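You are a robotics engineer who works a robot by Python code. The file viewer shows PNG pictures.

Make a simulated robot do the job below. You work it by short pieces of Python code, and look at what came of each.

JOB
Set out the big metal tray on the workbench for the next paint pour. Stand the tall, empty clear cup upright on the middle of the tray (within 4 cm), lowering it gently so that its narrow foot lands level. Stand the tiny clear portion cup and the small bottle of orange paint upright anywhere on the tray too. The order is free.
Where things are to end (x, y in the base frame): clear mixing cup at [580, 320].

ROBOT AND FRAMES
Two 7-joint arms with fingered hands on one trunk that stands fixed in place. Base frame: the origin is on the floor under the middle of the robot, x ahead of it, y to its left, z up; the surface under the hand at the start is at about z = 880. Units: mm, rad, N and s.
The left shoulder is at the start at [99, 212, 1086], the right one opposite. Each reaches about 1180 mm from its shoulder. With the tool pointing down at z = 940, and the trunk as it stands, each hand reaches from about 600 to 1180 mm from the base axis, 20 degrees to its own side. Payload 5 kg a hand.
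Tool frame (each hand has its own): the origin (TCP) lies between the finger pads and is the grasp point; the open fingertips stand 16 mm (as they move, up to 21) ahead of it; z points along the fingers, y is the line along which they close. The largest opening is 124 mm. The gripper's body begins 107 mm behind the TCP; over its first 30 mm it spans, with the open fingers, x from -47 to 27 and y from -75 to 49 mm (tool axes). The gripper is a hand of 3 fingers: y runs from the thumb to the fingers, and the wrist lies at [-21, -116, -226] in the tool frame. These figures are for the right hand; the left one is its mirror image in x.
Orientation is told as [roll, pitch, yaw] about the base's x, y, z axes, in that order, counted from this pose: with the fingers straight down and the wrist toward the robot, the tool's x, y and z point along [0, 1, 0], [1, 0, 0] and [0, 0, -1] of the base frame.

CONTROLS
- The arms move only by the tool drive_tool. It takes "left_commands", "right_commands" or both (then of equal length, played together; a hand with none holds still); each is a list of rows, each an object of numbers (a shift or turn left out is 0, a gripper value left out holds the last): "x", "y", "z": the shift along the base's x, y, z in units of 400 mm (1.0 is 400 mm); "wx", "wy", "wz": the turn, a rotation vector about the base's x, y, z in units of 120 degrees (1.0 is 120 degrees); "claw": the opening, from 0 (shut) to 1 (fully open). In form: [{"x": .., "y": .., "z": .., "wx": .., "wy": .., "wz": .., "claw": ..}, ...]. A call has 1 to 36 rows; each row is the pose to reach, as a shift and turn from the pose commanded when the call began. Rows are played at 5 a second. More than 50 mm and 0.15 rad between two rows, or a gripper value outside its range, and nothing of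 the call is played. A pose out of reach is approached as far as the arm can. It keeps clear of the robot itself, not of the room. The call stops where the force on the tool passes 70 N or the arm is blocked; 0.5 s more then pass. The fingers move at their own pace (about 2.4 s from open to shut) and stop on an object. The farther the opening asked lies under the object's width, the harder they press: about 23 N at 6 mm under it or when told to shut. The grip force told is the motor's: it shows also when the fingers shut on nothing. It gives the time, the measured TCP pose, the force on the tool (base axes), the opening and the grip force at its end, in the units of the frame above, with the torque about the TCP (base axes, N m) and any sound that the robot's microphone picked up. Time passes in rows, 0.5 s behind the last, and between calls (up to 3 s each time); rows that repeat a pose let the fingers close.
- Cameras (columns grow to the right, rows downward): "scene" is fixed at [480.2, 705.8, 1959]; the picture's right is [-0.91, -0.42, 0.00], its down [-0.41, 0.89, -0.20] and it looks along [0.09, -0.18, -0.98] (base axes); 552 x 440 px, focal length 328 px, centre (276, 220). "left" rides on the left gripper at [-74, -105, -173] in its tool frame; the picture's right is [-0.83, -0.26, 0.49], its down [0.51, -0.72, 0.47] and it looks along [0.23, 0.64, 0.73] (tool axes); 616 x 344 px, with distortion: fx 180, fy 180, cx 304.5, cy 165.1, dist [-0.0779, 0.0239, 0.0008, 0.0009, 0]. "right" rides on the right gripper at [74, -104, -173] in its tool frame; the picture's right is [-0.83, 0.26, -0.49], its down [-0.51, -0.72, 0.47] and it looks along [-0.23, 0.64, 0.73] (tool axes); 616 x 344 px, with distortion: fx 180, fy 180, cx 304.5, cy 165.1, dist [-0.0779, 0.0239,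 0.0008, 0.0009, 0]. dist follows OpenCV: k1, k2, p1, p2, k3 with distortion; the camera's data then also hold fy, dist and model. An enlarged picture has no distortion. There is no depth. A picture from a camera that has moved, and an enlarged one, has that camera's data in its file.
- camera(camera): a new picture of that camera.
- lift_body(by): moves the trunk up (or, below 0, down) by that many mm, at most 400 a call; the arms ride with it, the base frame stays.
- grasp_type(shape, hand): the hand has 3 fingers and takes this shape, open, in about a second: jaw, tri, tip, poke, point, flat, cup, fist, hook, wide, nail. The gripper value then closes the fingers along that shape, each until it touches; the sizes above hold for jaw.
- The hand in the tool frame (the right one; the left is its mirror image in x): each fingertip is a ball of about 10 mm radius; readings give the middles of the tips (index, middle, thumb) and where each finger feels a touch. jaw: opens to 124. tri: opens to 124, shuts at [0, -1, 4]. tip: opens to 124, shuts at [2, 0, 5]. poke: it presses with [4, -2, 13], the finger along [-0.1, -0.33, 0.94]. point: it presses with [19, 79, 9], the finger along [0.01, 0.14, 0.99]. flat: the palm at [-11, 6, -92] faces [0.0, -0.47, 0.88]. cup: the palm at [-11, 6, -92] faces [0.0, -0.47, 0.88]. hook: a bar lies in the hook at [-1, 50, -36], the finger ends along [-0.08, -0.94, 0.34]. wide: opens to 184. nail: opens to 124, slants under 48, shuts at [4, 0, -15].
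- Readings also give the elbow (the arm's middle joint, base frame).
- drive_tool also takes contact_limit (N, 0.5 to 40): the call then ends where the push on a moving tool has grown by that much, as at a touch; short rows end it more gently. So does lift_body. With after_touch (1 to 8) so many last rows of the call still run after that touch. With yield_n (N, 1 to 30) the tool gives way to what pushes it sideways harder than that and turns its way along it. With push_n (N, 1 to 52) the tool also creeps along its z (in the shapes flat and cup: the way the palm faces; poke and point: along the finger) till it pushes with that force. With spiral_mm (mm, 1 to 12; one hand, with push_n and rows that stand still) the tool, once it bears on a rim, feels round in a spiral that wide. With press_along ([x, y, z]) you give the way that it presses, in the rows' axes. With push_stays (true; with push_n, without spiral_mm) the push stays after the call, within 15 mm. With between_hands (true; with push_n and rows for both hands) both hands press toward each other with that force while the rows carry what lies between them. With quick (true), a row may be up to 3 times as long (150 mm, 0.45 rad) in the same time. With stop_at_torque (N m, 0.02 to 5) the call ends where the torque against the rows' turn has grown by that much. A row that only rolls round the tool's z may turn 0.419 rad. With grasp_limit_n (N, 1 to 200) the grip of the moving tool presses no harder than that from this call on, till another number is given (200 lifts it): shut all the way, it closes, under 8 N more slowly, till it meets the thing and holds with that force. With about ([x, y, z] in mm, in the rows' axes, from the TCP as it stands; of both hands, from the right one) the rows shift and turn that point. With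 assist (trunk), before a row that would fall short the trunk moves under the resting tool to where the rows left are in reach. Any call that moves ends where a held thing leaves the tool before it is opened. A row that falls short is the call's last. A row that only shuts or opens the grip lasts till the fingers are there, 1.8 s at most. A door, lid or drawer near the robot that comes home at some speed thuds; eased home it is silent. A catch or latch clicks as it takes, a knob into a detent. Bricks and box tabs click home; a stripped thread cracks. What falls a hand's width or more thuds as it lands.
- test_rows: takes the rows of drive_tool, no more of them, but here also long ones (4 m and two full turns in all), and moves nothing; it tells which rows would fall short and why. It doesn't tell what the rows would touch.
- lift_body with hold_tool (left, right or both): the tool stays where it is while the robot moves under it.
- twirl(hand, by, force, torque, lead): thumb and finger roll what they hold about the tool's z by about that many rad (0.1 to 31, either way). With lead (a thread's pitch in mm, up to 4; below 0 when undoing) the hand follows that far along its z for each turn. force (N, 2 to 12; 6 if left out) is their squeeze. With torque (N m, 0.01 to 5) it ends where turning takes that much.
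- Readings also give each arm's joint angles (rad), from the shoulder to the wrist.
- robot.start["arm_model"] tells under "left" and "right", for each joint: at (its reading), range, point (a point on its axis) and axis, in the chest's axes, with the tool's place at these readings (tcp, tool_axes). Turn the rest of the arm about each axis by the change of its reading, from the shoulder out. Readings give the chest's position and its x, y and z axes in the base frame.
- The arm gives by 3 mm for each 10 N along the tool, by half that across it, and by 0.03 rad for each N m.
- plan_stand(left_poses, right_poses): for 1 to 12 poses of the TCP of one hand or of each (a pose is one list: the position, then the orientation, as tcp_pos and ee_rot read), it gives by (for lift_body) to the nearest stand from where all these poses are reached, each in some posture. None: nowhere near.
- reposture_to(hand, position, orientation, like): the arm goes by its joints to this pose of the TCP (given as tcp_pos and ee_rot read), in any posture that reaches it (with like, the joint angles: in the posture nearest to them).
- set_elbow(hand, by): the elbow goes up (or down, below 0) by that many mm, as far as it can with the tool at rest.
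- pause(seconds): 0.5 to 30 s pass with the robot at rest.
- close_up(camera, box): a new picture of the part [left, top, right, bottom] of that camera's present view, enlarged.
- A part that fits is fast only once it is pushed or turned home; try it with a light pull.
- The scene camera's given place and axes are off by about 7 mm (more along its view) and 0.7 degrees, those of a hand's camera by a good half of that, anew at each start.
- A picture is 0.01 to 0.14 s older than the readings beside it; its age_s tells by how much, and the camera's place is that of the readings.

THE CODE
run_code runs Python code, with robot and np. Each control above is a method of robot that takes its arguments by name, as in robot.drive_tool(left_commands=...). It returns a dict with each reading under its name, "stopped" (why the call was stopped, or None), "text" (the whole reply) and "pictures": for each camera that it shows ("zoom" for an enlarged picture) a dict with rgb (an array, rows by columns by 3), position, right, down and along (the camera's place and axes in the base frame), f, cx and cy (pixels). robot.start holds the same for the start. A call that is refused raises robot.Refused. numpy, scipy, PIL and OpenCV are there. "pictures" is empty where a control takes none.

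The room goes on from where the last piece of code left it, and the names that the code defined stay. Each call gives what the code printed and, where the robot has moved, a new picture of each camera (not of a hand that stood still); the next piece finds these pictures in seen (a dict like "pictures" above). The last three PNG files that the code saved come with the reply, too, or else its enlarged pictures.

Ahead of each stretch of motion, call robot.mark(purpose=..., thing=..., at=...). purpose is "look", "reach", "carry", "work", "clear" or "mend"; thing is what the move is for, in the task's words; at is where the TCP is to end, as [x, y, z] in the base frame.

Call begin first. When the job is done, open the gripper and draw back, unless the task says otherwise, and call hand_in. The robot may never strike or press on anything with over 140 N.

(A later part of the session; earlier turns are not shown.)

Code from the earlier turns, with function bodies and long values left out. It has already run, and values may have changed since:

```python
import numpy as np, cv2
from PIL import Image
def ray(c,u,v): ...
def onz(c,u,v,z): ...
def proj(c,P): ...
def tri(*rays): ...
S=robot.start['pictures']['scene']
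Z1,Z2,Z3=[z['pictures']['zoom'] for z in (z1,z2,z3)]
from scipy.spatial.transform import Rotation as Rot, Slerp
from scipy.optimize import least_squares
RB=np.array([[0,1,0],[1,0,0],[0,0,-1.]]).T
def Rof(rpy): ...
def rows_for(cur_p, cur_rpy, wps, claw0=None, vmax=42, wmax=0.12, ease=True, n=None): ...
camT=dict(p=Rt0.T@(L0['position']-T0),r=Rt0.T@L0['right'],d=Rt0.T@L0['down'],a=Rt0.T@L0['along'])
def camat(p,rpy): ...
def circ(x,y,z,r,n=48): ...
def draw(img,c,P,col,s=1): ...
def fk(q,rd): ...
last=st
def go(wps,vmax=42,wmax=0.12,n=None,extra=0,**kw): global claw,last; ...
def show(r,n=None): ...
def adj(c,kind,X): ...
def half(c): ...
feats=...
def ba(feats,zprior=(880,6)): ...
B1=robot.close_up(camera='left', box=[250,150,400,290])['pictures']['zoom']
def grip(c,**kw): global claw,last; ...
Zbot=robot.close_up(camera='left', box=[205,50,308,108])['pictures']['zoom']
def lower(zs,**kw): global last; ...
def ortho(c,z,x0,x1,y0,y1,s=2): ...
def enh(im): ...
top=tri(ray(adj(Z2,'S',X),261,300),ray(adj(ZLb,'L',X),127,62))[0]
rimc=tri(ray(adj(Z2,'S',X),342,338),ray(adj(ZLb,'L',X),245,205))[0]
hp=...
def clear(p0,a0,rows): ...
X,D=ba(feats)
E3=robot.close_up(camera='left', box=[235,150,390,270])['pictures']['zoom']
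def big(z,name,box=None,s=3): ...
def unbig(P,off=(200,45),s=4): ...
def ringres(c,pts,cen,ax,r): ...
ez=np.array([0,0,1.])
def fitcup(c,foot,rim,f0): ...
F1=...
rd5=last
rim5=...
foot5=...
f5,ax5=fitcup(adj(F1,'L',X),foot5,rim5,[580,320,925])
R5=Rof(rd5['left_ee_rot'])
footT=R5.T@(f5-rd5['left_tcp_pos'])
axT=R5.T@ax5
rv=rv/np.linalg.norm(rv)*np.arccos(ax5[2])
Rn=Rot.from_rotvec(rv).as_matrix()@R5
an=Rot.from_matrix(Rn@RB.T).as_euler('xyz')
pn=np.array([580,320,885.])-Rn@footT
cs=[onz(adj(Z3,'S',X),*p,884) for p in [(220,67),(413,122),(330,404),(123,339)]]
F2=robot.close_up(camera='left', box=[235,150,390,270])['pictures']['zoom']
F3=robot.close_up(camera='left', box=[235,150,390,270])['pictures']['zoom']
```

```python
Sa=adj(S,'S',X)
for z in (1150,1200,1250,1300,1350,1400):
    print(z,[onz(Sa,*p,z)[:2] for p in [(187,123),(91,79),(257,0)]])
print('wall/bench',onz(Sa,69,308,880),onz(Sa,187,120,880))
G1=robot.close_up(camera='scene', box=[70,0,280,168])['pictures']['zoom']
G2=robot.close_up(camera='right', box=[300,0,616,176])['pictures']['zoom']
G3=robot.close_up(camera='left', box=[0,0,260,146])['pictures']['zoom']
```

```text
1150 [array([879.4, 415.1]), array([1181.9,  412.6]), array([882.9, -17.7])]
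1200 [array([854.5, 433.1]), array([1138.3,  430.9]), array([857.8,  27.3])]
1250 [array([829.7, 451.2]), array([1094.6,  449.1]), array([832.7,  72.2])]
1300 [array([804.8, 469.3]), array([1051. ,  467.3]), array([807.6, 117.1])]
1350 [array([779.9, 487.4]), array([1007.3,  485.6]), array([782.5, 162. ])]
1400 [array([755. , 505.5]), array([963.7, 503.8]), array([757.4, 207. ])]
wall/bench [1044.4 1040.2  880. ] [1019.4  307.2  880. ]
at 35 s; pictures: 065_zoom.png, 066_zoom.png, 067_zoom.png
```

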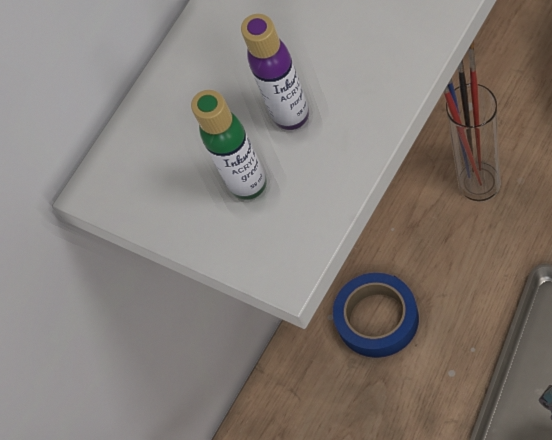

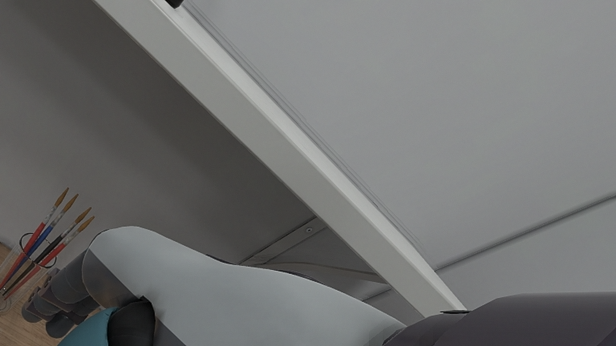

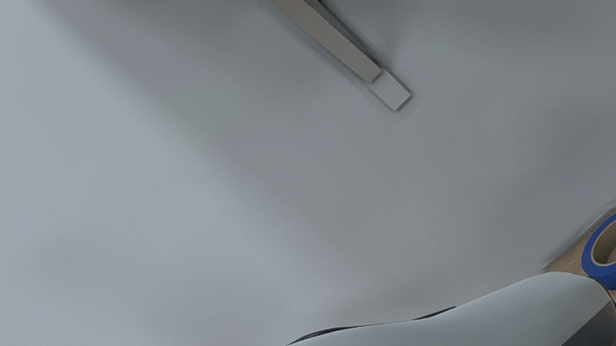

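```python
# shelf front edge from the scene and right cameras
g1=adj(G1,'S',X);g2=adj(G2,'R',X)
def plane(c,a,b):
    o,d1=ray(c,*a);_,d2=ray(c,*b);n=np.cross(d1,d2);return o,n/np.linalg.norm(n)
for nm,(a,b) in dict(low=((100,0),(425,315)),up=((150,0),(465,308))).items():
    o,n=plane(g2,a,b);o2,d=ray(g1,*( (305,327) if nm=='low' else (302,320)));print(nm,o2+d*((o-o2)@n)/(d@n))
bc=D['btop'].copy()
cb=adj(Zbot,'L',X);print('bottle top',bc,'base',onz(cb,370,272,881))
for nm,(a,b) in dict(w=((266,207),(322,157)),cap=((237,160),(285,128))).items():
    print(nm,np.arccos(ray(cb,*a)[1]@ray(cb,*b)[1])*np.linalg.norm(np.array([bc[0],bc[1],945])-cb['position']))
print('heights',[tri(ray(cb,*p),(bc,ez))[0][2] for p in [(263,147),(287,170),(296,185),(370,272)]])
def boxd(P,lo,hi): return np.linalg.norm(np.maximum(0,np.maximum(lo-P,P-hi)),axis=-1)
lampT=np.vstack([circ(*(rimc+(top-rimc)*t),68-35*min(1,t/0.55)) for t in np.linspace(-0.1,1,12)])
def armclear(p0,a0,rows):
    R0_=Rof(a0);out=[];sh=np.array([98.7,212,1086])
    for r_ in rows:
        p=np.array(p0)+400*np.array([r_.get(k,0) for k in 'xyz']);R=Rot.from_rotvec(np.radians(120)*np.array([r_.get(k,0) for k in('wx','wy','wz')])).as_matrix()@R0_
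        H=p+hp[:,:3]@R.T;w=p+R@[21,-116,-226]
        ds=(boxd(H,np.array([795,-300,1283]),np.array([1060,478,1320]))-hp[:,3]).min()
        d=np.linalg.norm(w-sh);u=(w-sh)/d;a=(480**2-443**2+d*d)/(2*d);rr=np.sqrt(max(0,480**2-a*a))
        h=np.cross(ez,u);h/=np.linalg.norm(h);v=np.cross(u,h);m=1e9
        for ph in np.linspace(-1,1,11):
            e=sh+u*a+rr*(h*np.cos(ph)+v*np.sin(ph));F=e+np.linspace(0.3,1,12)[:,None]*(w-e)
            m=min(m,np.linalg.norm(F[:,None]-lampT[None],axis=2).min()-75)
        out.append((ds,m))
    return np.array(out).T
yb=0.7;xb=np.array([-np.sin(yb),np.cos(yb)]);tb=bc[:2]-3*xb
p=last['left_tcp_pos']
wpsB=[([p[0]+1,p[1],1015],[-0.02,0.03,-0.18],0.8),([690,385,1025],[0,-0.12,0.2],0.72),([tb[0]-10,tb[1]-8,1000],[0,-0.25,yb],0.62)]
rows,pp=rows_for(p,last['left_ee_rot'],wpsB,claw0=0.8);print(armclear(p,last['left_ee_rot'],rows));print(pp)
rows,pp=rows_for(p,last['left_ee_rot'],wpsB+[([tb[0],tb[1],938],[0,0,yb],0.6)],claw0=0.8);print(armclear(p,last['left_ee_rot'],rows));print(robot.test_rows(left_commands=rows)['text'])
```

```text
low [ 809.6  470.4 1289.7]
up [ 809.   470.1 1301.7]
bottle top [869.6 508.9 973.2] base [877.8 511.9 881. ]
w 34.03622151605779
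cap 25.686606840526892
heights [np.float64(957.344082393548), np.float64(943.9661075877036), np.float64(936.8521123811656), np.float64(884.715341862715)]
[[230.6 214.9 197.6 188.2 172.7 154.7 136.3 123.6 116.6 116.2  95.1  72.5
   55.6  47.1  44.7]
 [210.4 208.  206.3 205.1 196.4 183.6 170.2 157.3 144.8 132.5 120.  106.7
   97.3  91.9  90.3]]
[[ 580.7  315.6  970.9]
 [ 580.9  315.6  992.5]
 [ 581.7  315.6 1014.8]
 [ 592.1  321.8 1019.3]
 [ 617.2  337.8 1022.3]
 [ 649.6  358.7 1024.2]
 [ 681.5  379.5 1025. ]
 [ 708.4  397.  1024.7]
 [ 735.3  414.6 1023. ]
 [ 762.6  432.6 1020.1]
 [ 790.4  451.  1015.9]
 [ 818.5  469.7 1010.4]
 [ 842.3  485.7 1004.9]
 [ 856.8  495.4 1001.3]
 [ 861.6  498.6 1000. ]]
[[230.4 214.  197.3 186.7 170.1 151.6 132.7 120.  114.6  92.7  65.6  48.7
   44.7  43.3  42.6  45.3  46.7]
 [210.4 207.8 206.5 204.5 194.6 180.9 167.  152.1 135.8 119.8 104.9  95.2
   90.2  83.5  72.3  65.9  64.1]]
every row is in reach
left fingertips at the last pose, as now bent (base frame): [[901.0, 522.0, 934.0], [884.0, 539.0, 934.0], [839.0, 479.0, 935.0]]
at 35 s; pictures: scene
```

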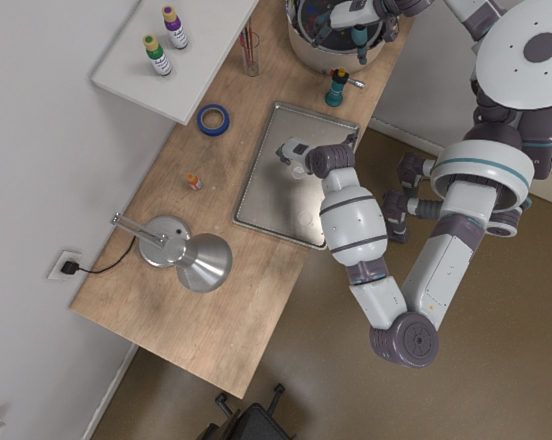

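```python
robot.mark(purpose='clear',thing='tall clear mixing cup',at=[581,316,1015])
last=robot.drive_tool(left_commands=[dict(claw=c) for c in (0.48,0.56,0.64,0.72,0.8,0.8)]);claw=0.8;show(last)
F4=robot.close_up(camera='left', box=[235,150,390,270])['pictures']['zoom']
big(F4,'f4.png',(200,45,420,260),4)
```

```text
rows None stopped None
time_s: 38.8
left_tcp_pos: [580.7, 315.6, 963.6]
left_ee_rot: [-0.031, 0.059, -0.205]
left_force: [-0.4, 0.8, 0.5]
left_mean force: [0.01, -0.09, 0.04]
left_wrist_torque: [0.01, -0.02, -0.01]
left_opening: 99.6
left_grip_force: 0.2
left_shape: jaw
left_fingertips: [[-9.0, 58.2, 4.6], [15.7, 59.4, 4.7], [-0.3, -61.5, 4.5]]
left_joint angles: [0.171, 1.758, 0.668, 2.33, 1.47, -1.129, 0.747]
left_elbow: [174.7, 679.4, 1170.9]
left joints allow a turn about the tool's z of: [3.665, -2.443]
trunk travel left (down, up): [-276.0, 288.0]
chest position: [81.1, -0.4, 1097.9]
chest axes: [[0.8077, 0.0, -0.5896], [0.0, 1.0, 0.0], [0.5896, 0.0, 0.8077]]
at 39 s; pictures: scene, left, f4.png
```

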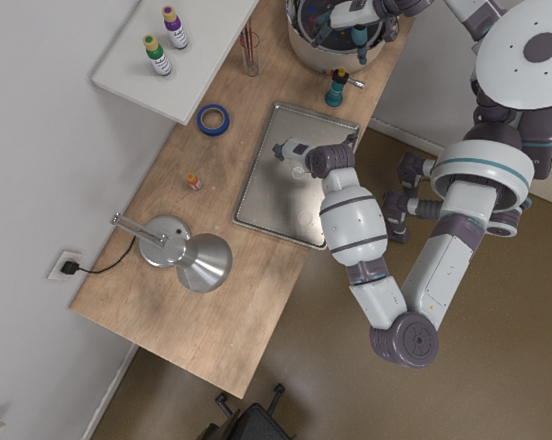

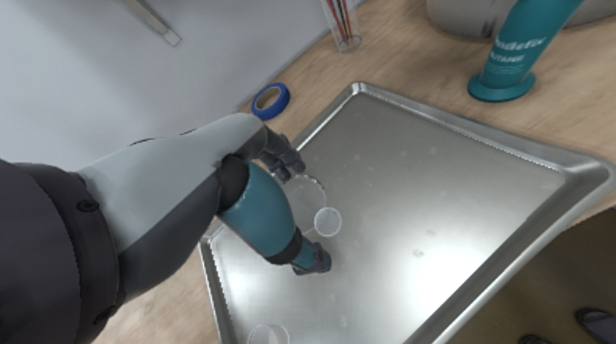

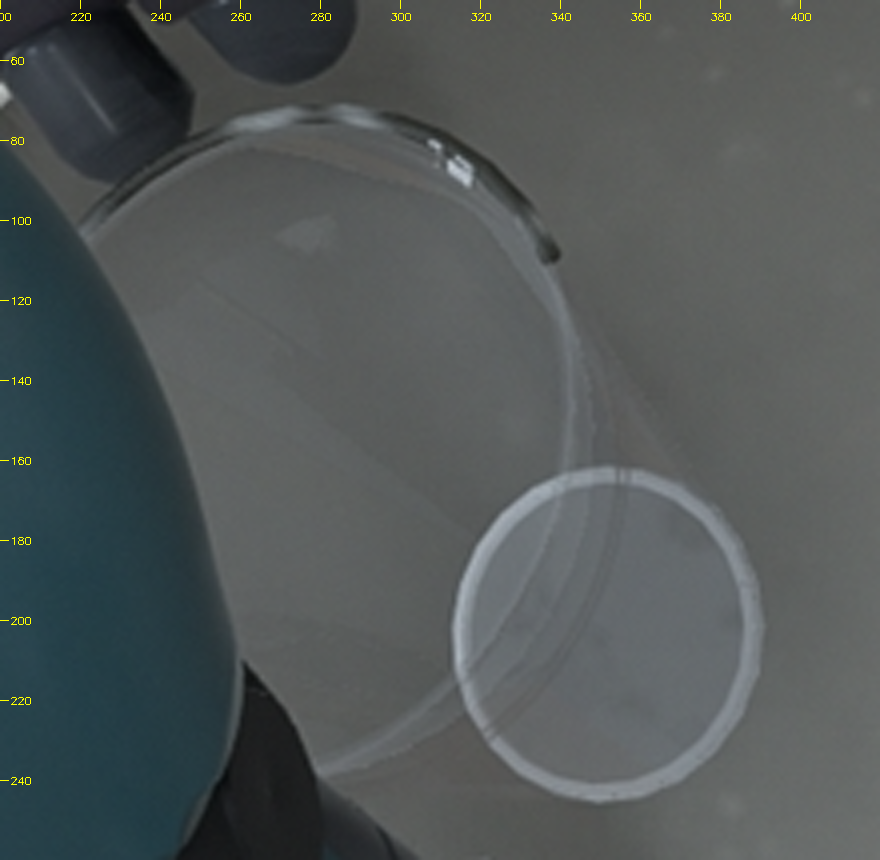

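```python
robot.mark(purpose='reach',thing='small bottle of orange paint',at=[float(tb[0]),float(tb[1]),936])
go(wpsB,vmax=34)
H1=robot.close_up(camera='left', box=[255,150,400,260])['pictures']['zoom']
c=adj(H1,'L',X);im=H1['rgb'].copy()
draw(im,c,circ(bc[0],bc[1],973,12.5),(0,255,0));draw(im,c,circ(bc[0],bc[1],882,17),(0,255,0))
Image.fromarray(np.vstack([H1['rgb'],im])).save('ov.png')
```

```text
rows 18 stopped None
time_s: 42.9
left_tcp_pos: [860.5, 499.5, 1001.4]
left_ee_rot: [0.002, -0.254, 0.7]
left_force: [0.2, 0.9, -0.4]
left_wrist_torque: [0.0, 0.02, 0.03]
left_opening: 78.0
left_grip_force: 0.1
left_shape: jaw
left_fingertips: [[-8.8, 48.5, 4.8], [15.7, 47.2, 5.0], [0.2, -49.0, 4.4]]
left_joint angles: [-0.12, 2.199, 0.653, 1.714, 1.056, -1.134, 1.541]
left_elbow: [325.3, 585.9, 1285.1]
left joints allow a turn about the tool's z of: [3.84, -2.094]
trunk travel left (down, up): [-276.0, 288.0]
chest position: [84.1, 0.1, 1096.9]
chest axes: [[0.8069, -0.0001, -0.5907], [0.0001, 1.0, -0.0001], [0.5907, 0.0, 0.8069]]
at 43 s; pictures: scene, left, ov.png
```

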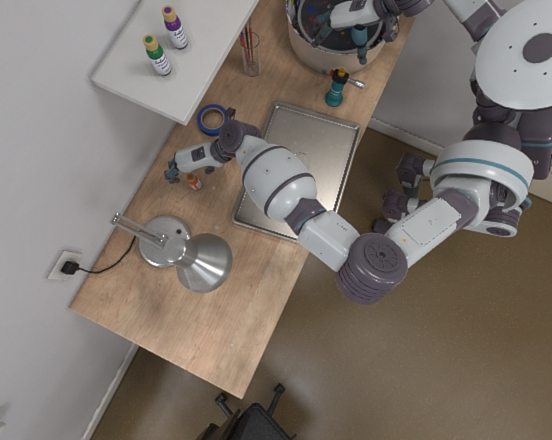

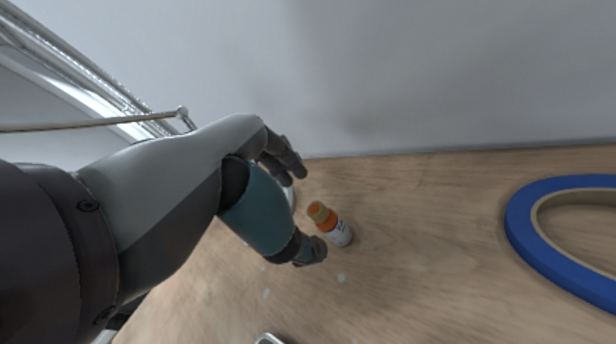

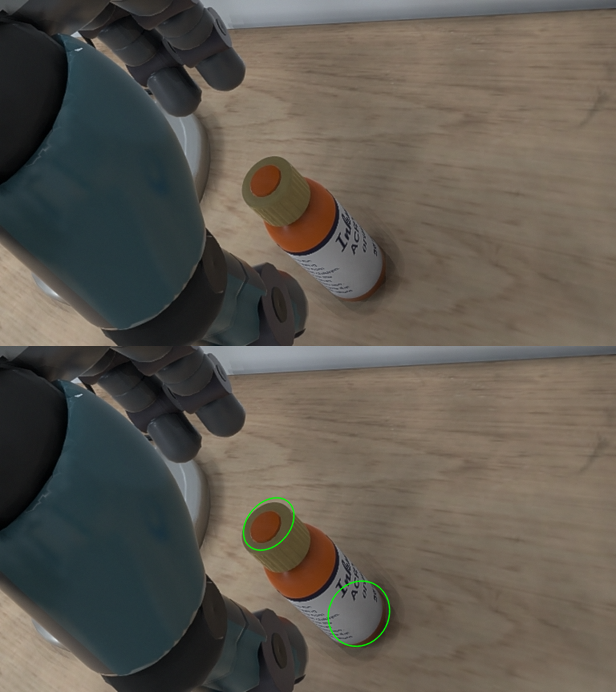

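```python
rd6=last
tipobs=[(B1,[452.3,940.9,903.8],[-8.3,49.3,4.7],(248.5,53.5)),(B1,None,[15.6,48.8,5.5],(215.5,75)),(E3,None,[-8.2,58.8,4.7],(269.5,45.5)),(E3,None,[15.7,58.0,5.1],(231,72))]
def toolcam(c):
    d=dict(c);d['position']=np.array([-74,-105,-173.]);d['right'],d['down'],d['along']=camT['r'],camT['d'],camT['a'];return d
feats['btop'][0].append(('L',H1,265,181))
names=list(feats)
P0=[D[n] for n in names];sig=np.r_[[4,4,7,7,7,7],[2.5,2.5,3,4,4,4],[2.5,2.5,3,4,4,4]]
def res(x):
    r=list(x[:18]/sig)+[(x[18]-880)/4]
    P=x[19:].reshape(-1,3)
    for n,p in zip(names,P):
        for k,c,u,v in feats[n][0]:
            q=proj(adj(c,k,x),p)[0]; dist=np.linalg.norm(p-c['position'])
            s=np.hypot(1.2,c['f']*(1.0/dist+0.003) if k!='S' else 0.5)
            r+=list((q-[u+.5,v+.5])/s)
        if feats[n][1] is not None: r.append((p[2]-x[18]-feats[n][1])/0.7)
    for c,_,t,uv in tipobs: r+=list((proj(adj(toolcam(c),'L',x),np.array(t))[0]-uv)/1.8)
    return np.array(r)
s=least_squares(res,np.r_[X,][:19].tolist()+np.ravel(P0).tolist());X2=s.x;D2=dict(zip(names,s.x[19:].reshape(-1,3)))
print(s.cost,X2[:19],D2['btop'],s.fun[-8:])
bt=onz(adj(H1,'L',X2),265.5,181.5,D2['btop'][2]);print(bt)
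tb=bt[:2]-3*xb
go([([tb[0]-1,tb[1]-1,968],[0,-0.1,yb],0.6),([tb[0],tb[1],936],[0,0,yb],0.54)],vmax=18,wmax=0.07)
H2=robot.close_up(camera='left', box=[245,140,390,270])['pictures']['zoom']
c=adj(H2,'L',X2);im=H2['rgb'].copy()
draw(im,c,circ(bt[0],bt[1],bt[2],12.5),(0,255,0));draw(im,c,circ(bt[0],bt[1],882,17),(0,255,0))
R=Rof(last['left_ee_rot'])
for t in last['left_fingertips']:
    p=np.array(last['left_tcp_pos'])+R@np.array(t);q=proj(c,p)[0];rr=10*c['f']/((p-c['position'])@c['along'])
    cv2.circle(im,tuple(int(round(v)) for v in q),int(rr),(255,0,0),1)
Image.fromarray(np.vstack([H2['rgb'],im])).save('ov.png')
print(R.T@(bt-last['left_tcp_pos']))
```

```text
7.897401859246564 [  1.5   0.3   3.5   3.5   1.2  -7.4  -2.8  -2.6   3.4   1.2  -2.3  -0.1
  -0.9   1.7   0.1  -1.9  -0.8  -2.5 880.3] [868.4 506.5 973. ] [-0.1 -0.7 -0.2 -0.5  0.2  0.7  0.3  0.2]
[868.1 506.6 973. ]
rows 7 stopped None
time_s: 44.8
left_tcp_pos: [870.0, 503.2, 935.9]
left_ee_rot: [-0.006, 0.001, 0.704]
left_force: [-0.2, -0.1, -0.4]
left_wrist_torque: [-0.01, 0.02, -0.03]
left_opening: 66.2
left_grip_force: 0.0
left_shape: jaw
left_fingertips: [[-8.4, 43.1, 5.1], [14.6, 43.1, 5.3], [-0.1, -44.0, 4.2]]
left_joint angles: [-0.253, 2.224, 0.702, 1.536, 1.342, -1.075, 1.339]
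left_elbow: [356.5, 578.6, 1258.5]
left joints allow a turn about the tool's z of: [2.618, -1.745]
trunk travel left (down, up): [-276.0, 288.0]
chest position: [82.7, -0.4, 1096.7]
chest axes: [[0.8064, -0.0001, -0.5913], [0.0, 1.0, -0.0001], [0.5913, 0.0001, 0.8064]]
[  3.6   0.7 -37.2]
at 45 s; pictures: scene, left, ov.png
```

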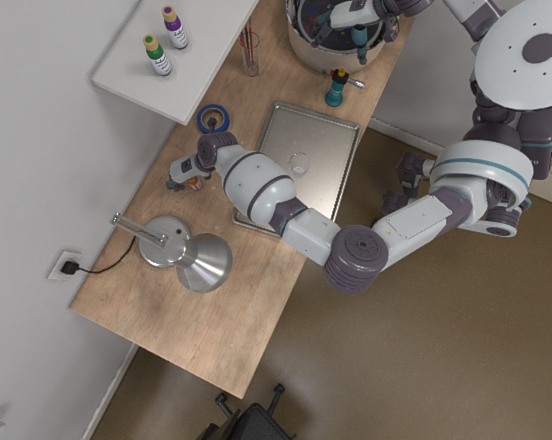

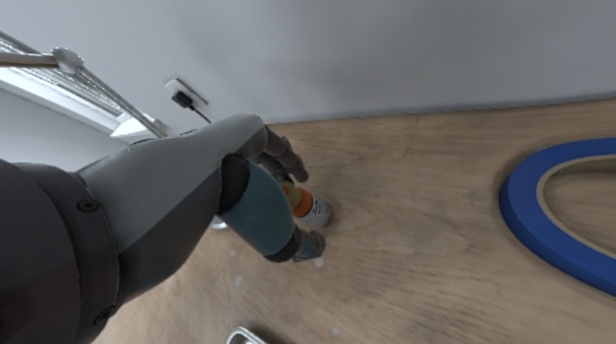

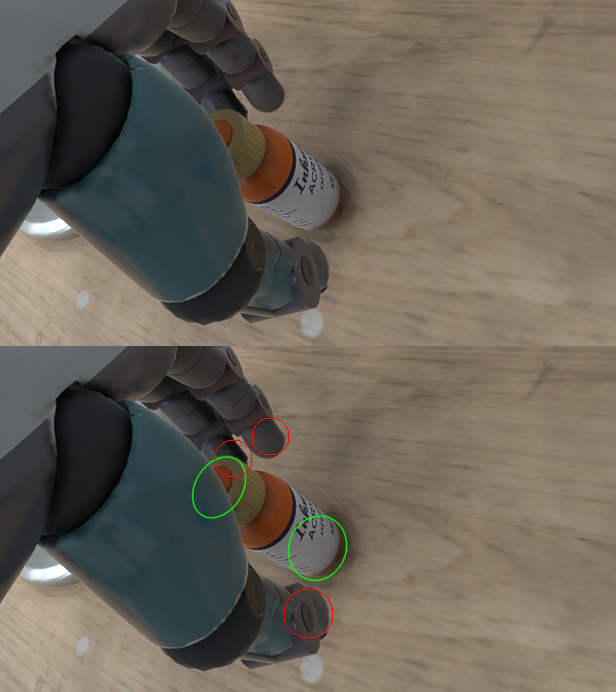

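```python
r=grip(0.0,grasp_limit_n=7,n=2)
H3=robot.close_up(camera='left', box=[245,140,390,270])['pictures']['zoom']
Image.fromarray(np.vstack([H2['rgb'],H3['rgb']])).save('ov.png')
```

```text
rows None stopped None
time_s: 47.1
left_tcp_pos: [870.0, 503.0, 936.1]
left_ee_rot: [-0.006, 0.0, 0.704]
left_force: [0.6, -0.2, 0.0]
left_mean force: [0.04, 0.02, 0.06]
left_wrist_torque: [-0.01, 0.0, 0.01]
left_opening: 21.0
left_grip_force: 7.0
left_shape: jaw
left_fingertips: [[-8.2, 18.6, 5.0], [16.2, 18.1, 4.9], [1.2, -25.8, 4.2]]
left_touch: [[-5.2, 11.2, 4.8], [12.7, 10.5, 5.1], [3.1, -17.9, 4.6]]
left_joint angles: [-0.253, 2.224, 0.702, 1.538, 1.342, -1.075, 1.339]
left_elbow: [356.5, 578.6, 1258.5]
left joints allow a turn about the tool's z of: [2.618, -1.745]
trunk travel left (down, up): [-276.0, 288.0]
chest position: [82.7, -0.6, 1096.7]
chest axes: [[0.8064, 0.0, -0.5913], [0.0, 1.0, 0.0], [0.5913, 0.0, 0.8064]]
at 47 s; pictures: scene, left, ov.png
```

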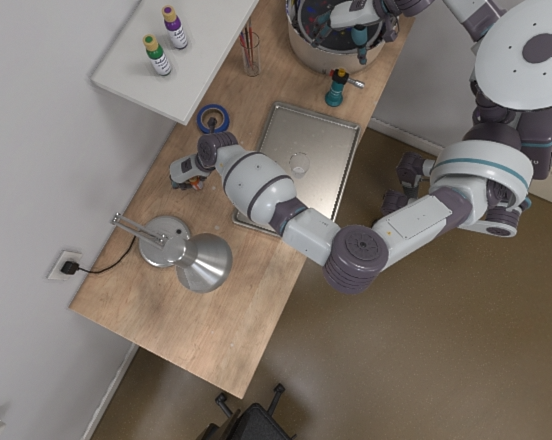

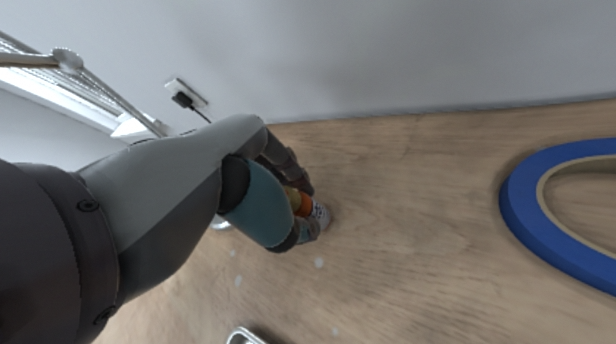

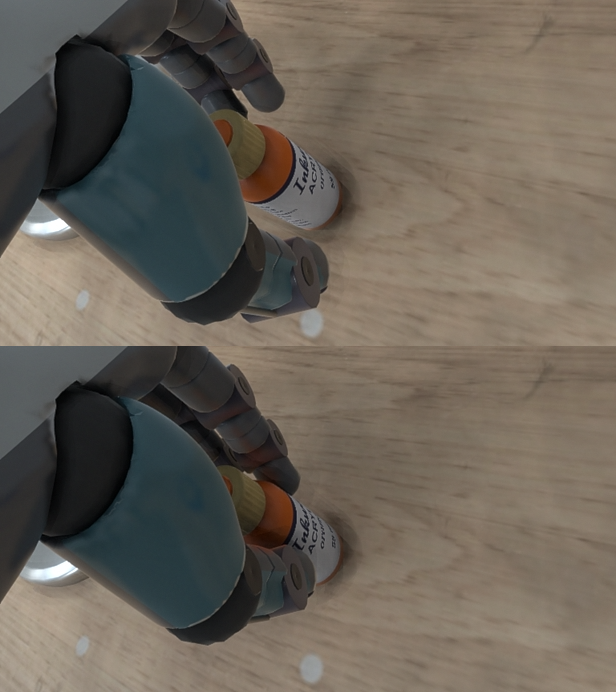

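```python
wps=[([864,501,962],[0,0,yb],0),([800,490,982],[0,0,0.66],0),([690,473,982],[0,0,0.55],0),([636,465,957],[0,0,0.5],0)]
p=last['left_tcp_pos'];rows,pp=rows_for(p,last['left_ee_rot'],wps,claw0=0,vmax=30)
ac=armclear(p,last['left_ee_rot'],rows);print(ac,pp)
t=robot.test_rows(left_commands=rows)['text'];print(t)
if 'every row' in t and ac.min()>25:
    robot.mark(purpose='carry',thing='small bottle of orange paint',at=[636,465,939])
    go(wps,vmax=30)
    H4=robot.close_up(camera='left', box=[245,140,390,270])['pictures']['zoom']
    a=np.hstack([h['rgb'][80:270,190:380] for h in (H2,H3,H4)])
    Image.fromarray(a).resize((a.shape[1]*2,a.shape[0]*2),Image.LANCZOS).save('ov.png')
```

```text
[[ 44.1  30.8  22.7  29.1  48.5  71.1  95.8 121.4 146.7 172.3 195.2 207.7
  211.7]
 [ 65.7  65.9  67.   71.3  79.7  89.   99.8 112.1 123.9 137.5 149.7 157.7
  160.2]] [[869.7 502.8 941.3]
 [866.8 501.8 955.7]
 [856.7 499.4 968.2]
 [830.7 494.9 977.9]
 [801.4 490.2 982. ]
 [775.3 486.  982. ]
 [748.6 481.9 982. ]
 [721.9 477.8 982. ]
 [696.  473.9 982. ]
 [671.3 470.2 977.9]
 [651.5 467.3 967.2]
 [639.8 465.6 959.5]
 [636.  465.  957. ]]
every row is in reach
left fingertips at the last pose, as now bent (base frame): [[656.0, 466.0, 952.0], [644.0, 488.0, 952.0], [613.0, 453.0, 953.0]]
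at 47 s; pictures: scene
```

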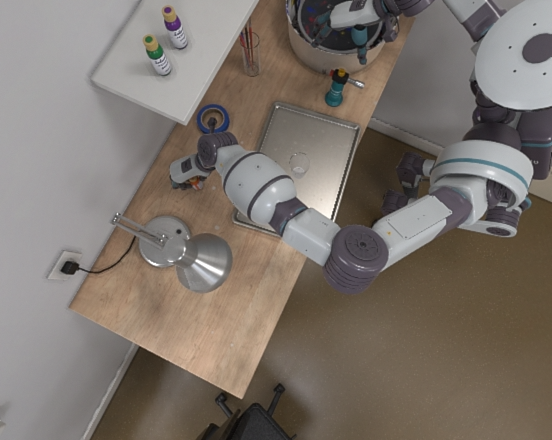

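```python
wps=[([862,501,951],[0,0,yb],0),([780,487,982],[0,0,0.64],0),([685,472,982],[0,0,0.55],0),([636,465,957],[0,0,0.5],0)]
p=last['left_tcp_pos'];rows,pp=rows_for(p,last['left_ee_rot'],wps,claw0=0,vmax=30)
ac=armclear(p,last['left_ee_rot'],rows);print(ac,pp)
t=robot.test_rows(left_commands=rows)['text'];print(t)
if 'every row' in t and ac.min()>25:
    robot.mark(purpose='carry',thing='small bottle of orange paint',at=[636,465,939])
    go(wps,vmax=30)
    H4=robot.close_up(camera='left', box=[245,140,390,270])['pictures']['zoom']
    a=np.hstack([h['rgb'][80:270,190:380] for h in (H2,H3,H4)])
    Image.fromarray(a).resize((a.shape[1]*2,a.shape[0]*2),Image.LANCZOS).save('ov.png')
```

```text
[[ 45.   36.   32.7  41.8  62.3  87.5 114.7 142.4 169.4 193.7 207.2 211.7]
 [ 66.1  67.4  70.   76.2  85.   96.1 108.9 122.2 136.6 149.2 157.6 160.2]] [[868.  502.5 940.8]
 [860.8 500.7 952.2]
 [842.6 497.3 964.6]
 [814.8 492.6 976.2]
 [785.4 487.9 981.8]
 [757.5 483.3 982. ]
 [728.6 478.7 982. ]
 [700.2 474.3 982. ]
 [673.4 470.3 980.1]
 [652.3 467.3 968.9]
 [640.  465.6 960. ]
 [636.  465.  957. ]]
every row is in reach
left fingertips at the last pose, as now bent (base frame): [[656.0, 466.0, 952.0], [644.0, 488.0, 952.0], [613.0, 453.0, 953.0]]
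rows 12 stopped None
time_s: 49.9
left_tcp_pos: [636.5, 464.9, 956.6]
left_ee_rot: [0.004, 0.003, 0.503]
left_force: [0.3, 0.1, -0.4]
left_wrist_torque: [0.01, 0.01, 0.0]
left_opening: 20.5
left_grip_force: 7.1
left_shape: jaw
left_fingertips: [[-9.2, 17.4, 4.7], [14.8, 17.9, 4.7], [1.2, -25.8, 4.2]]
left_touch: [[-6.0, 11.1, 5.0], [12.2, 10.2, 5.2], [2.8, -18.4, 4.5]]
left_joint angles: [0.185, 1.717, 0.602, 2.187, 1.161, -1.391, 1.237]
left_elbow: [164.0, 679.3, 1158.2]
left joints allow a turn about the tool's z of: [4.014, -1.92]
trunk travel left (down, up): [-276.0, 288.0]
chest position: [82.9, 0.3, 1096.7]
chest axes: [[0.8072, 0.0001, -0.5903], [-0.0001, 1.0, 0.0], [0.5903, 0.0, 0.8072]]
at 50 s; pictures: scene, left, ov.png
```

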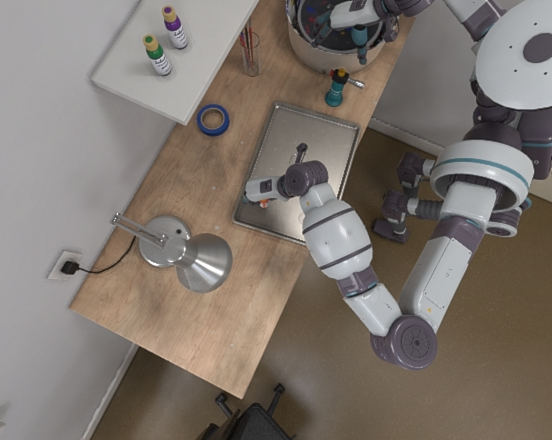

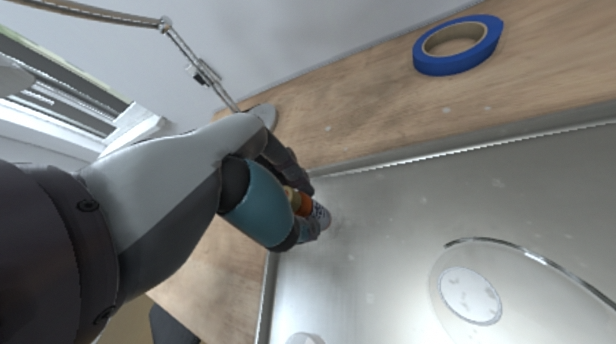

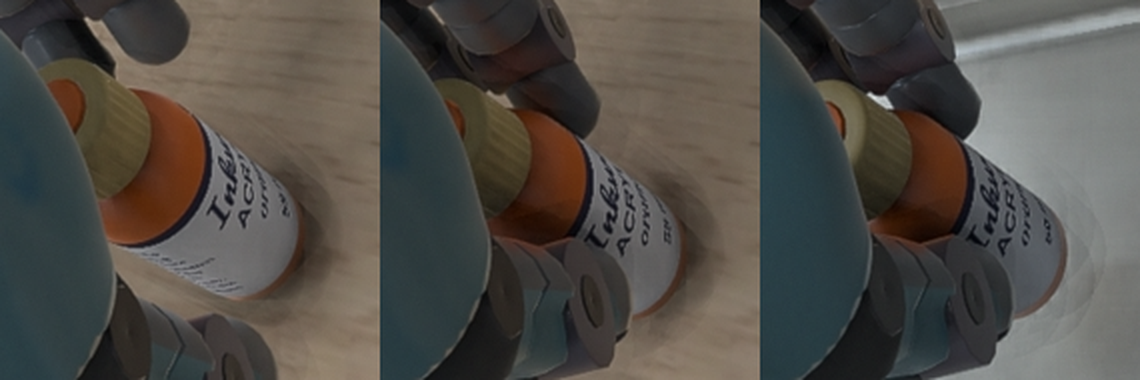

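```python
z0=last['left_tcp_pos'][2]
zs=[952.5,948.5,945,942.8,941.4,940.3,939.3,938.3,937.3,936.3,935.3,934.3,933.3]
wv=np.array([-np.sin(0.5),np.cos(0.5),0])*0.035/np.radians(120)
rows=[dict(z=(z-z0)/400,wx=float(wv[0]*min(1,(i+1)/3)),wy=float(wv[1]*min(1,(i+1)/3))) for i,z in enumerate(zs)]
last=robot.drive_tool(left_commands=rows,contact_limit=2.0);show(last)
H5=robot.close_up(camera='left', box=[245,140,390,270])['pictures']['zoom']
a=np.hstack([h['rgb'][80:270,190:380] for h in (H4,H5)])
Image.fromarray(a).resize((a.shape[1]*3,a.shape[0]*3),Image.LANCZOS).save('ov.png')
```

```text
rows None stopped stopped in row 10 (left hand): the force on the tool changed by as much as was asked; the commanded pose now lies on the row's line, as far along as the tool got
time_s: 52.3
left_tcp_pos: [636.0, 466.0, 939.4]
left_ee_rot: [0.007, 0.037, 0.501]
left_force: [0.2, 0.7, -0.2]
left_wrist_torque: [0.01, -0.01, 0.01]
left_opening: 20.5
left_grip_force: 7.3
left_shape: jaw
left_fingertips: [[-9.2, 17.4, 4.7], [14.8, 17.9, 4.7], [1.2, -25.8, 4.2]]
left_touch: [[-5.4, 10.6, 5.5], [12.0, 11.1, 4.8], [2.7, -18.3, 3.8]]
left_joint angles: [0.168, 1.723, 0.586, 2.173, 1.176, -1.374, 1.236]
left_elbow: [167.4, 682.5, 1157.9]
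left joints allow a turn about the tool's z of: [4.014, -2.269]
trunk travel left (down, up): [-275.0, 289.0]
chest position: [82.8, 0.2, 1096.7]
chest axes: [[0.8072, 0.0, -0.5903], [0.0, 1.0, 0.0001], [0.5903, 0.0, 0.8072]]
stopped in row 10 (left hand): the force on the tool changed by as much as was asked; the commanded pose now lies on the row's line, as far along as the tool got
at 52 s; pictures: scene, left, ov.png
```

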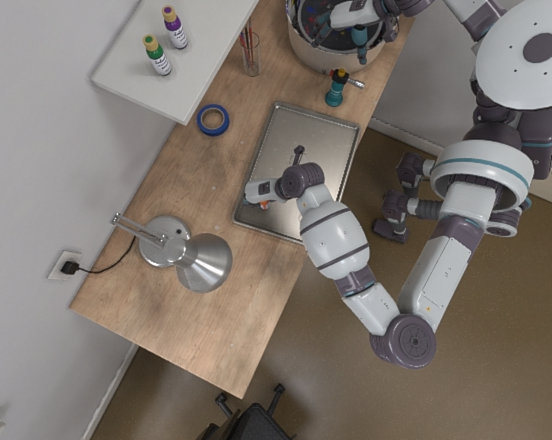

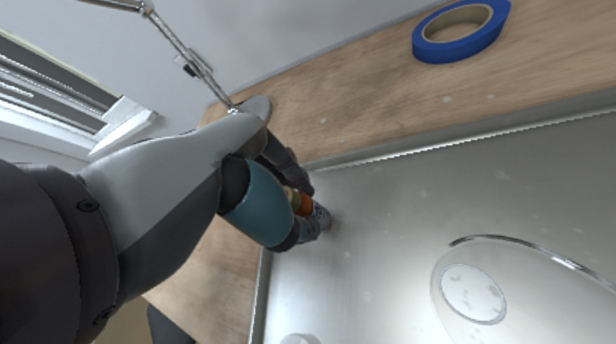

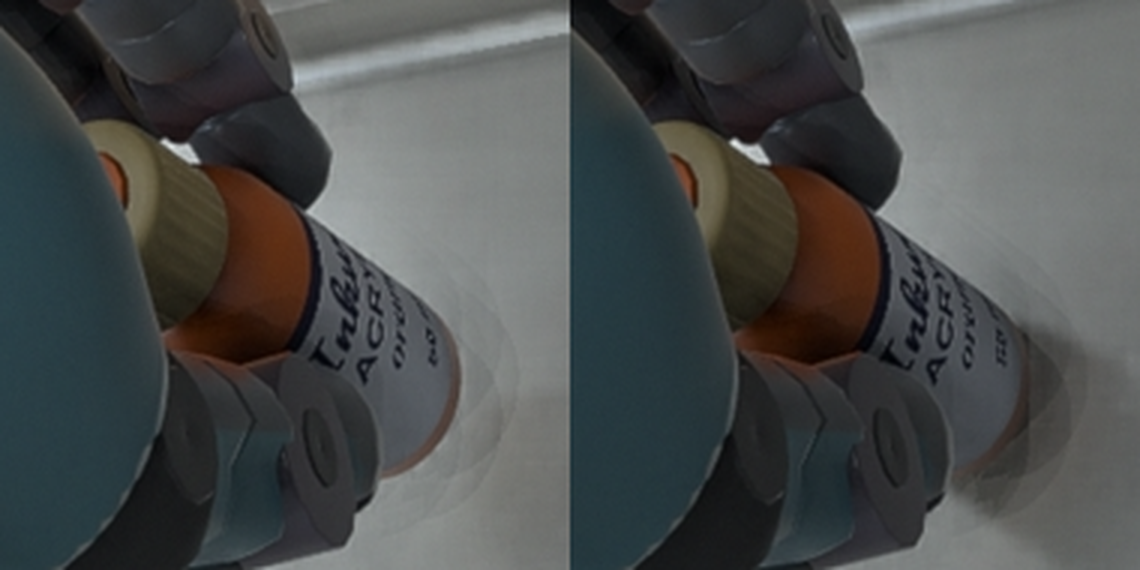

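```python
robot.mark(purpose='clear',thing='small bottle of orange paint',at=[480,570,1110])
last=robot.drive_tool(left_commands=[dict(claw=c) for c in (0.24,0.32,0.42,0.52,0.6,0.6)]);claw=0.6;show(last)
H6=robot.close_up(camera='left', box=[245,140,390,270])['pictures']['zoom']
Image.fromarray(H6['rgb']).save('rel.png')
if last['left_opening']>60 and 'left_touch' not in last:
    p=last['left_tcp_pos']
    wps=[([p[0],p[1],1012],[0,0.02,0.5],0.7),([570,500,1070],[0,0,0.35],0.9),([480,570,1110],[0,0,0.2],1.0)]
    rows,pp=rows_for(p,last['left_ee_rot'],wps,claw0=0.6,vmax=36)
    cl=clear(p,last['left_ee_rot'],rows);ac=armclear(p,last['left_ee_rot'],rows);t=robot.test_rows(left_commands=rows)['text'];print(cl,ac,t)
    if 'every row' in t and cl.min()>35 and ac.min()>35: go(wps,vmax=36)
```

```text
rows None stopped None
time_s: 56.3
left_tcp_pos: [636.1, 466.1, 939.3]
left_ee_rot: [0.007, 0.037, 0.501]
left_force: [0.4, 1.2, 0.3]
left_mean force: [-0.06, -0.08, 0.07]
left_wrist_torque: [0.0, -0.01, 0.03]
left_opening: 74.2
left_grip_force: 0.0
left_shape: jaw
left_fingertips: [[-9.0, 46.5, 4.7], [16.0, 47.4, 4.8], [0.6, -47.7, 3.7]]
left_joint angles: [0.168, 1.724, 0.586, 2.173, 1.175, -1.374, 1.236]
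left_elbow: [167.4, 682.5, 1157.9]
left joints allow a turn about the tool's z of: [4.014, -2.269]
trunk travel left (down, up): [-275.0, 289.0]
chest position: [82.9, 0.3, 1096.7]
chest axes: [[0.8072, 0.0, -0.5903], [0.0, 1.0, 0.0], [0.5903, 0.0, 0.8072]]
[144.4 132.2 116.7 106.1  94.8  78.6  64.2  54.   48.6  43.   39.7  38.7] [[209.  203.8 182.1 160.9 156.6 159.2 169.9 184.8 204.6 224.4 237.5 242. ]
 [154.4 152.9 150.7 150.  152.4 156.2 161.5 169.2 180.1 190.6 197.4 199.8]] every row is in reach
left fingertips at the last pose, as now bent (base frame): [[527.0, 569.0, 1105.0], [523.0, 594.0, 1105.0], [433.0, 560.0, 1106.0]]
rows 12 stopped None
time_s: 59.1
left_tcp_pos: [479.5, 570.0, 1112.1]
left_ee_rot: [-0.001, -0.002, 0.197]
left_force: [0.5, 0.4, 0.1]
left_wrist_torque: [0.03, -0.01, 0.02]
left_opening: 114.1
left_grip_force: 0.0
left_shape: jaw
left_fingertips: [[-7.9, 71.8, 2.7], [16.6, 70.5, 5.3], [0.8, -72.5, 1.6]]
left_joint angles: [0.541, 1.309, 0.981, 2.131, 1.412, -1.909, 0.478]
left_elbow: [107.8, 681.8, 988.7]
left joints allow a turn about the tool's z of: [3.316, -0.524]
trunk travel left (down, up): [-275.0, 289.0]
chest position: [82.9, 0.2, 1096.6]
chest axes: [[0.8071, 0.0001, -0.5904], [0.0, 1.0, 0.0001], [0.5904, -0.0001, 0.8071]]
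at 59 s; pictures: scene, left, rel.png
```

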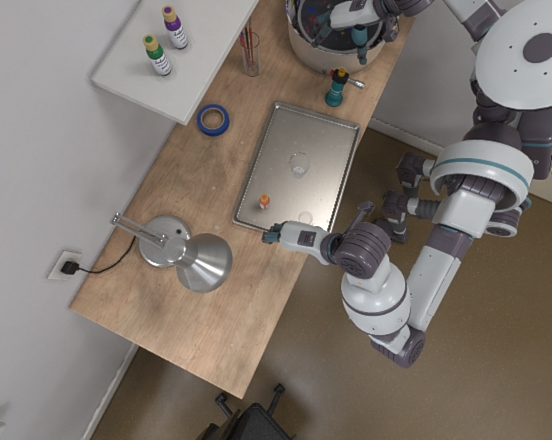

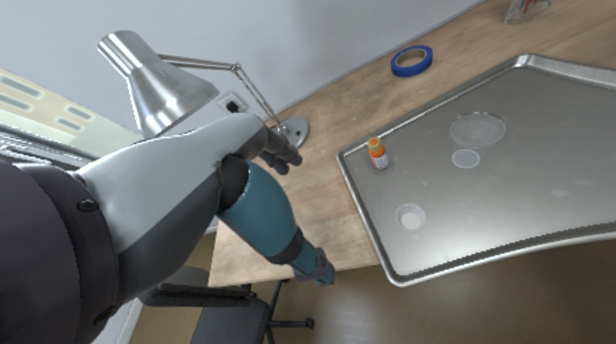

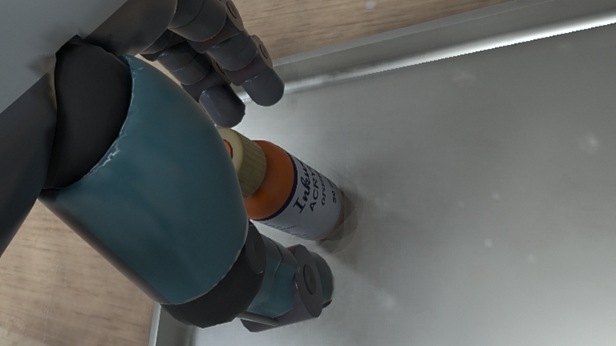

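```python
J1=robot.close_up(camera='scene', box=[210,80,390,260])['pictures']['zoom']
J2=robot.close_up(camera='left', box=[335,95,545,245])['pictures']['zoom']
Sn=seen['scene']
print('foot from scene',onz(adj(Sn,'S',X2),298.5,171.5,885),'from hand',onz(adj(seen['left'],'L',X2),466,159,885))
im=J1['rgb'].copy();c=adj(J1,'S',X2);draw(im,c,circ(580,320,885,40),(0,200,0))
Image.fromarray(np.hstack([Z3['rgb'],im])).save('fin.png')
Image.fromarray(J2['rgb']).save('fin2.png')
d=np.abs(cv2.GaussianBlur(Sn['rgb'].astype(np.float32),(0,0),1)-cv2.GaussianBlur(S['rgb'].astype(np.float32),(0,0),1)).max(2)
Image.fromarray(np.clip(d*4,0,255).astype(np.uint8)).save('diff.png')
```

```text
foot from scene [575.9 312.4 885. ] from hand [575.9 319.2 885. ]
at 61 s; pictures: fin.png, fin2.png, diff.png
```

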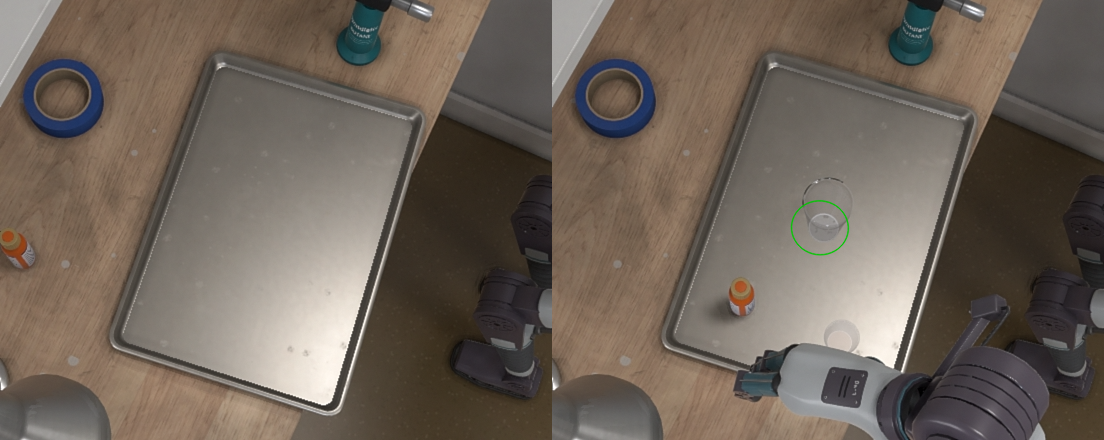

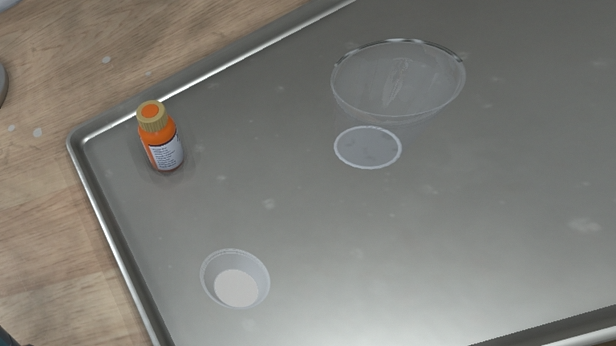

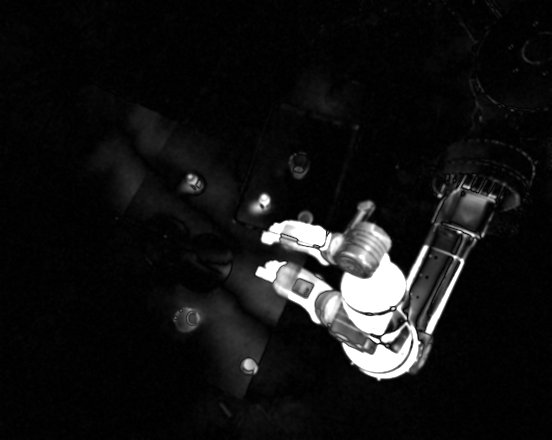

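Request:
hand_in()

```text
Handed in.
```

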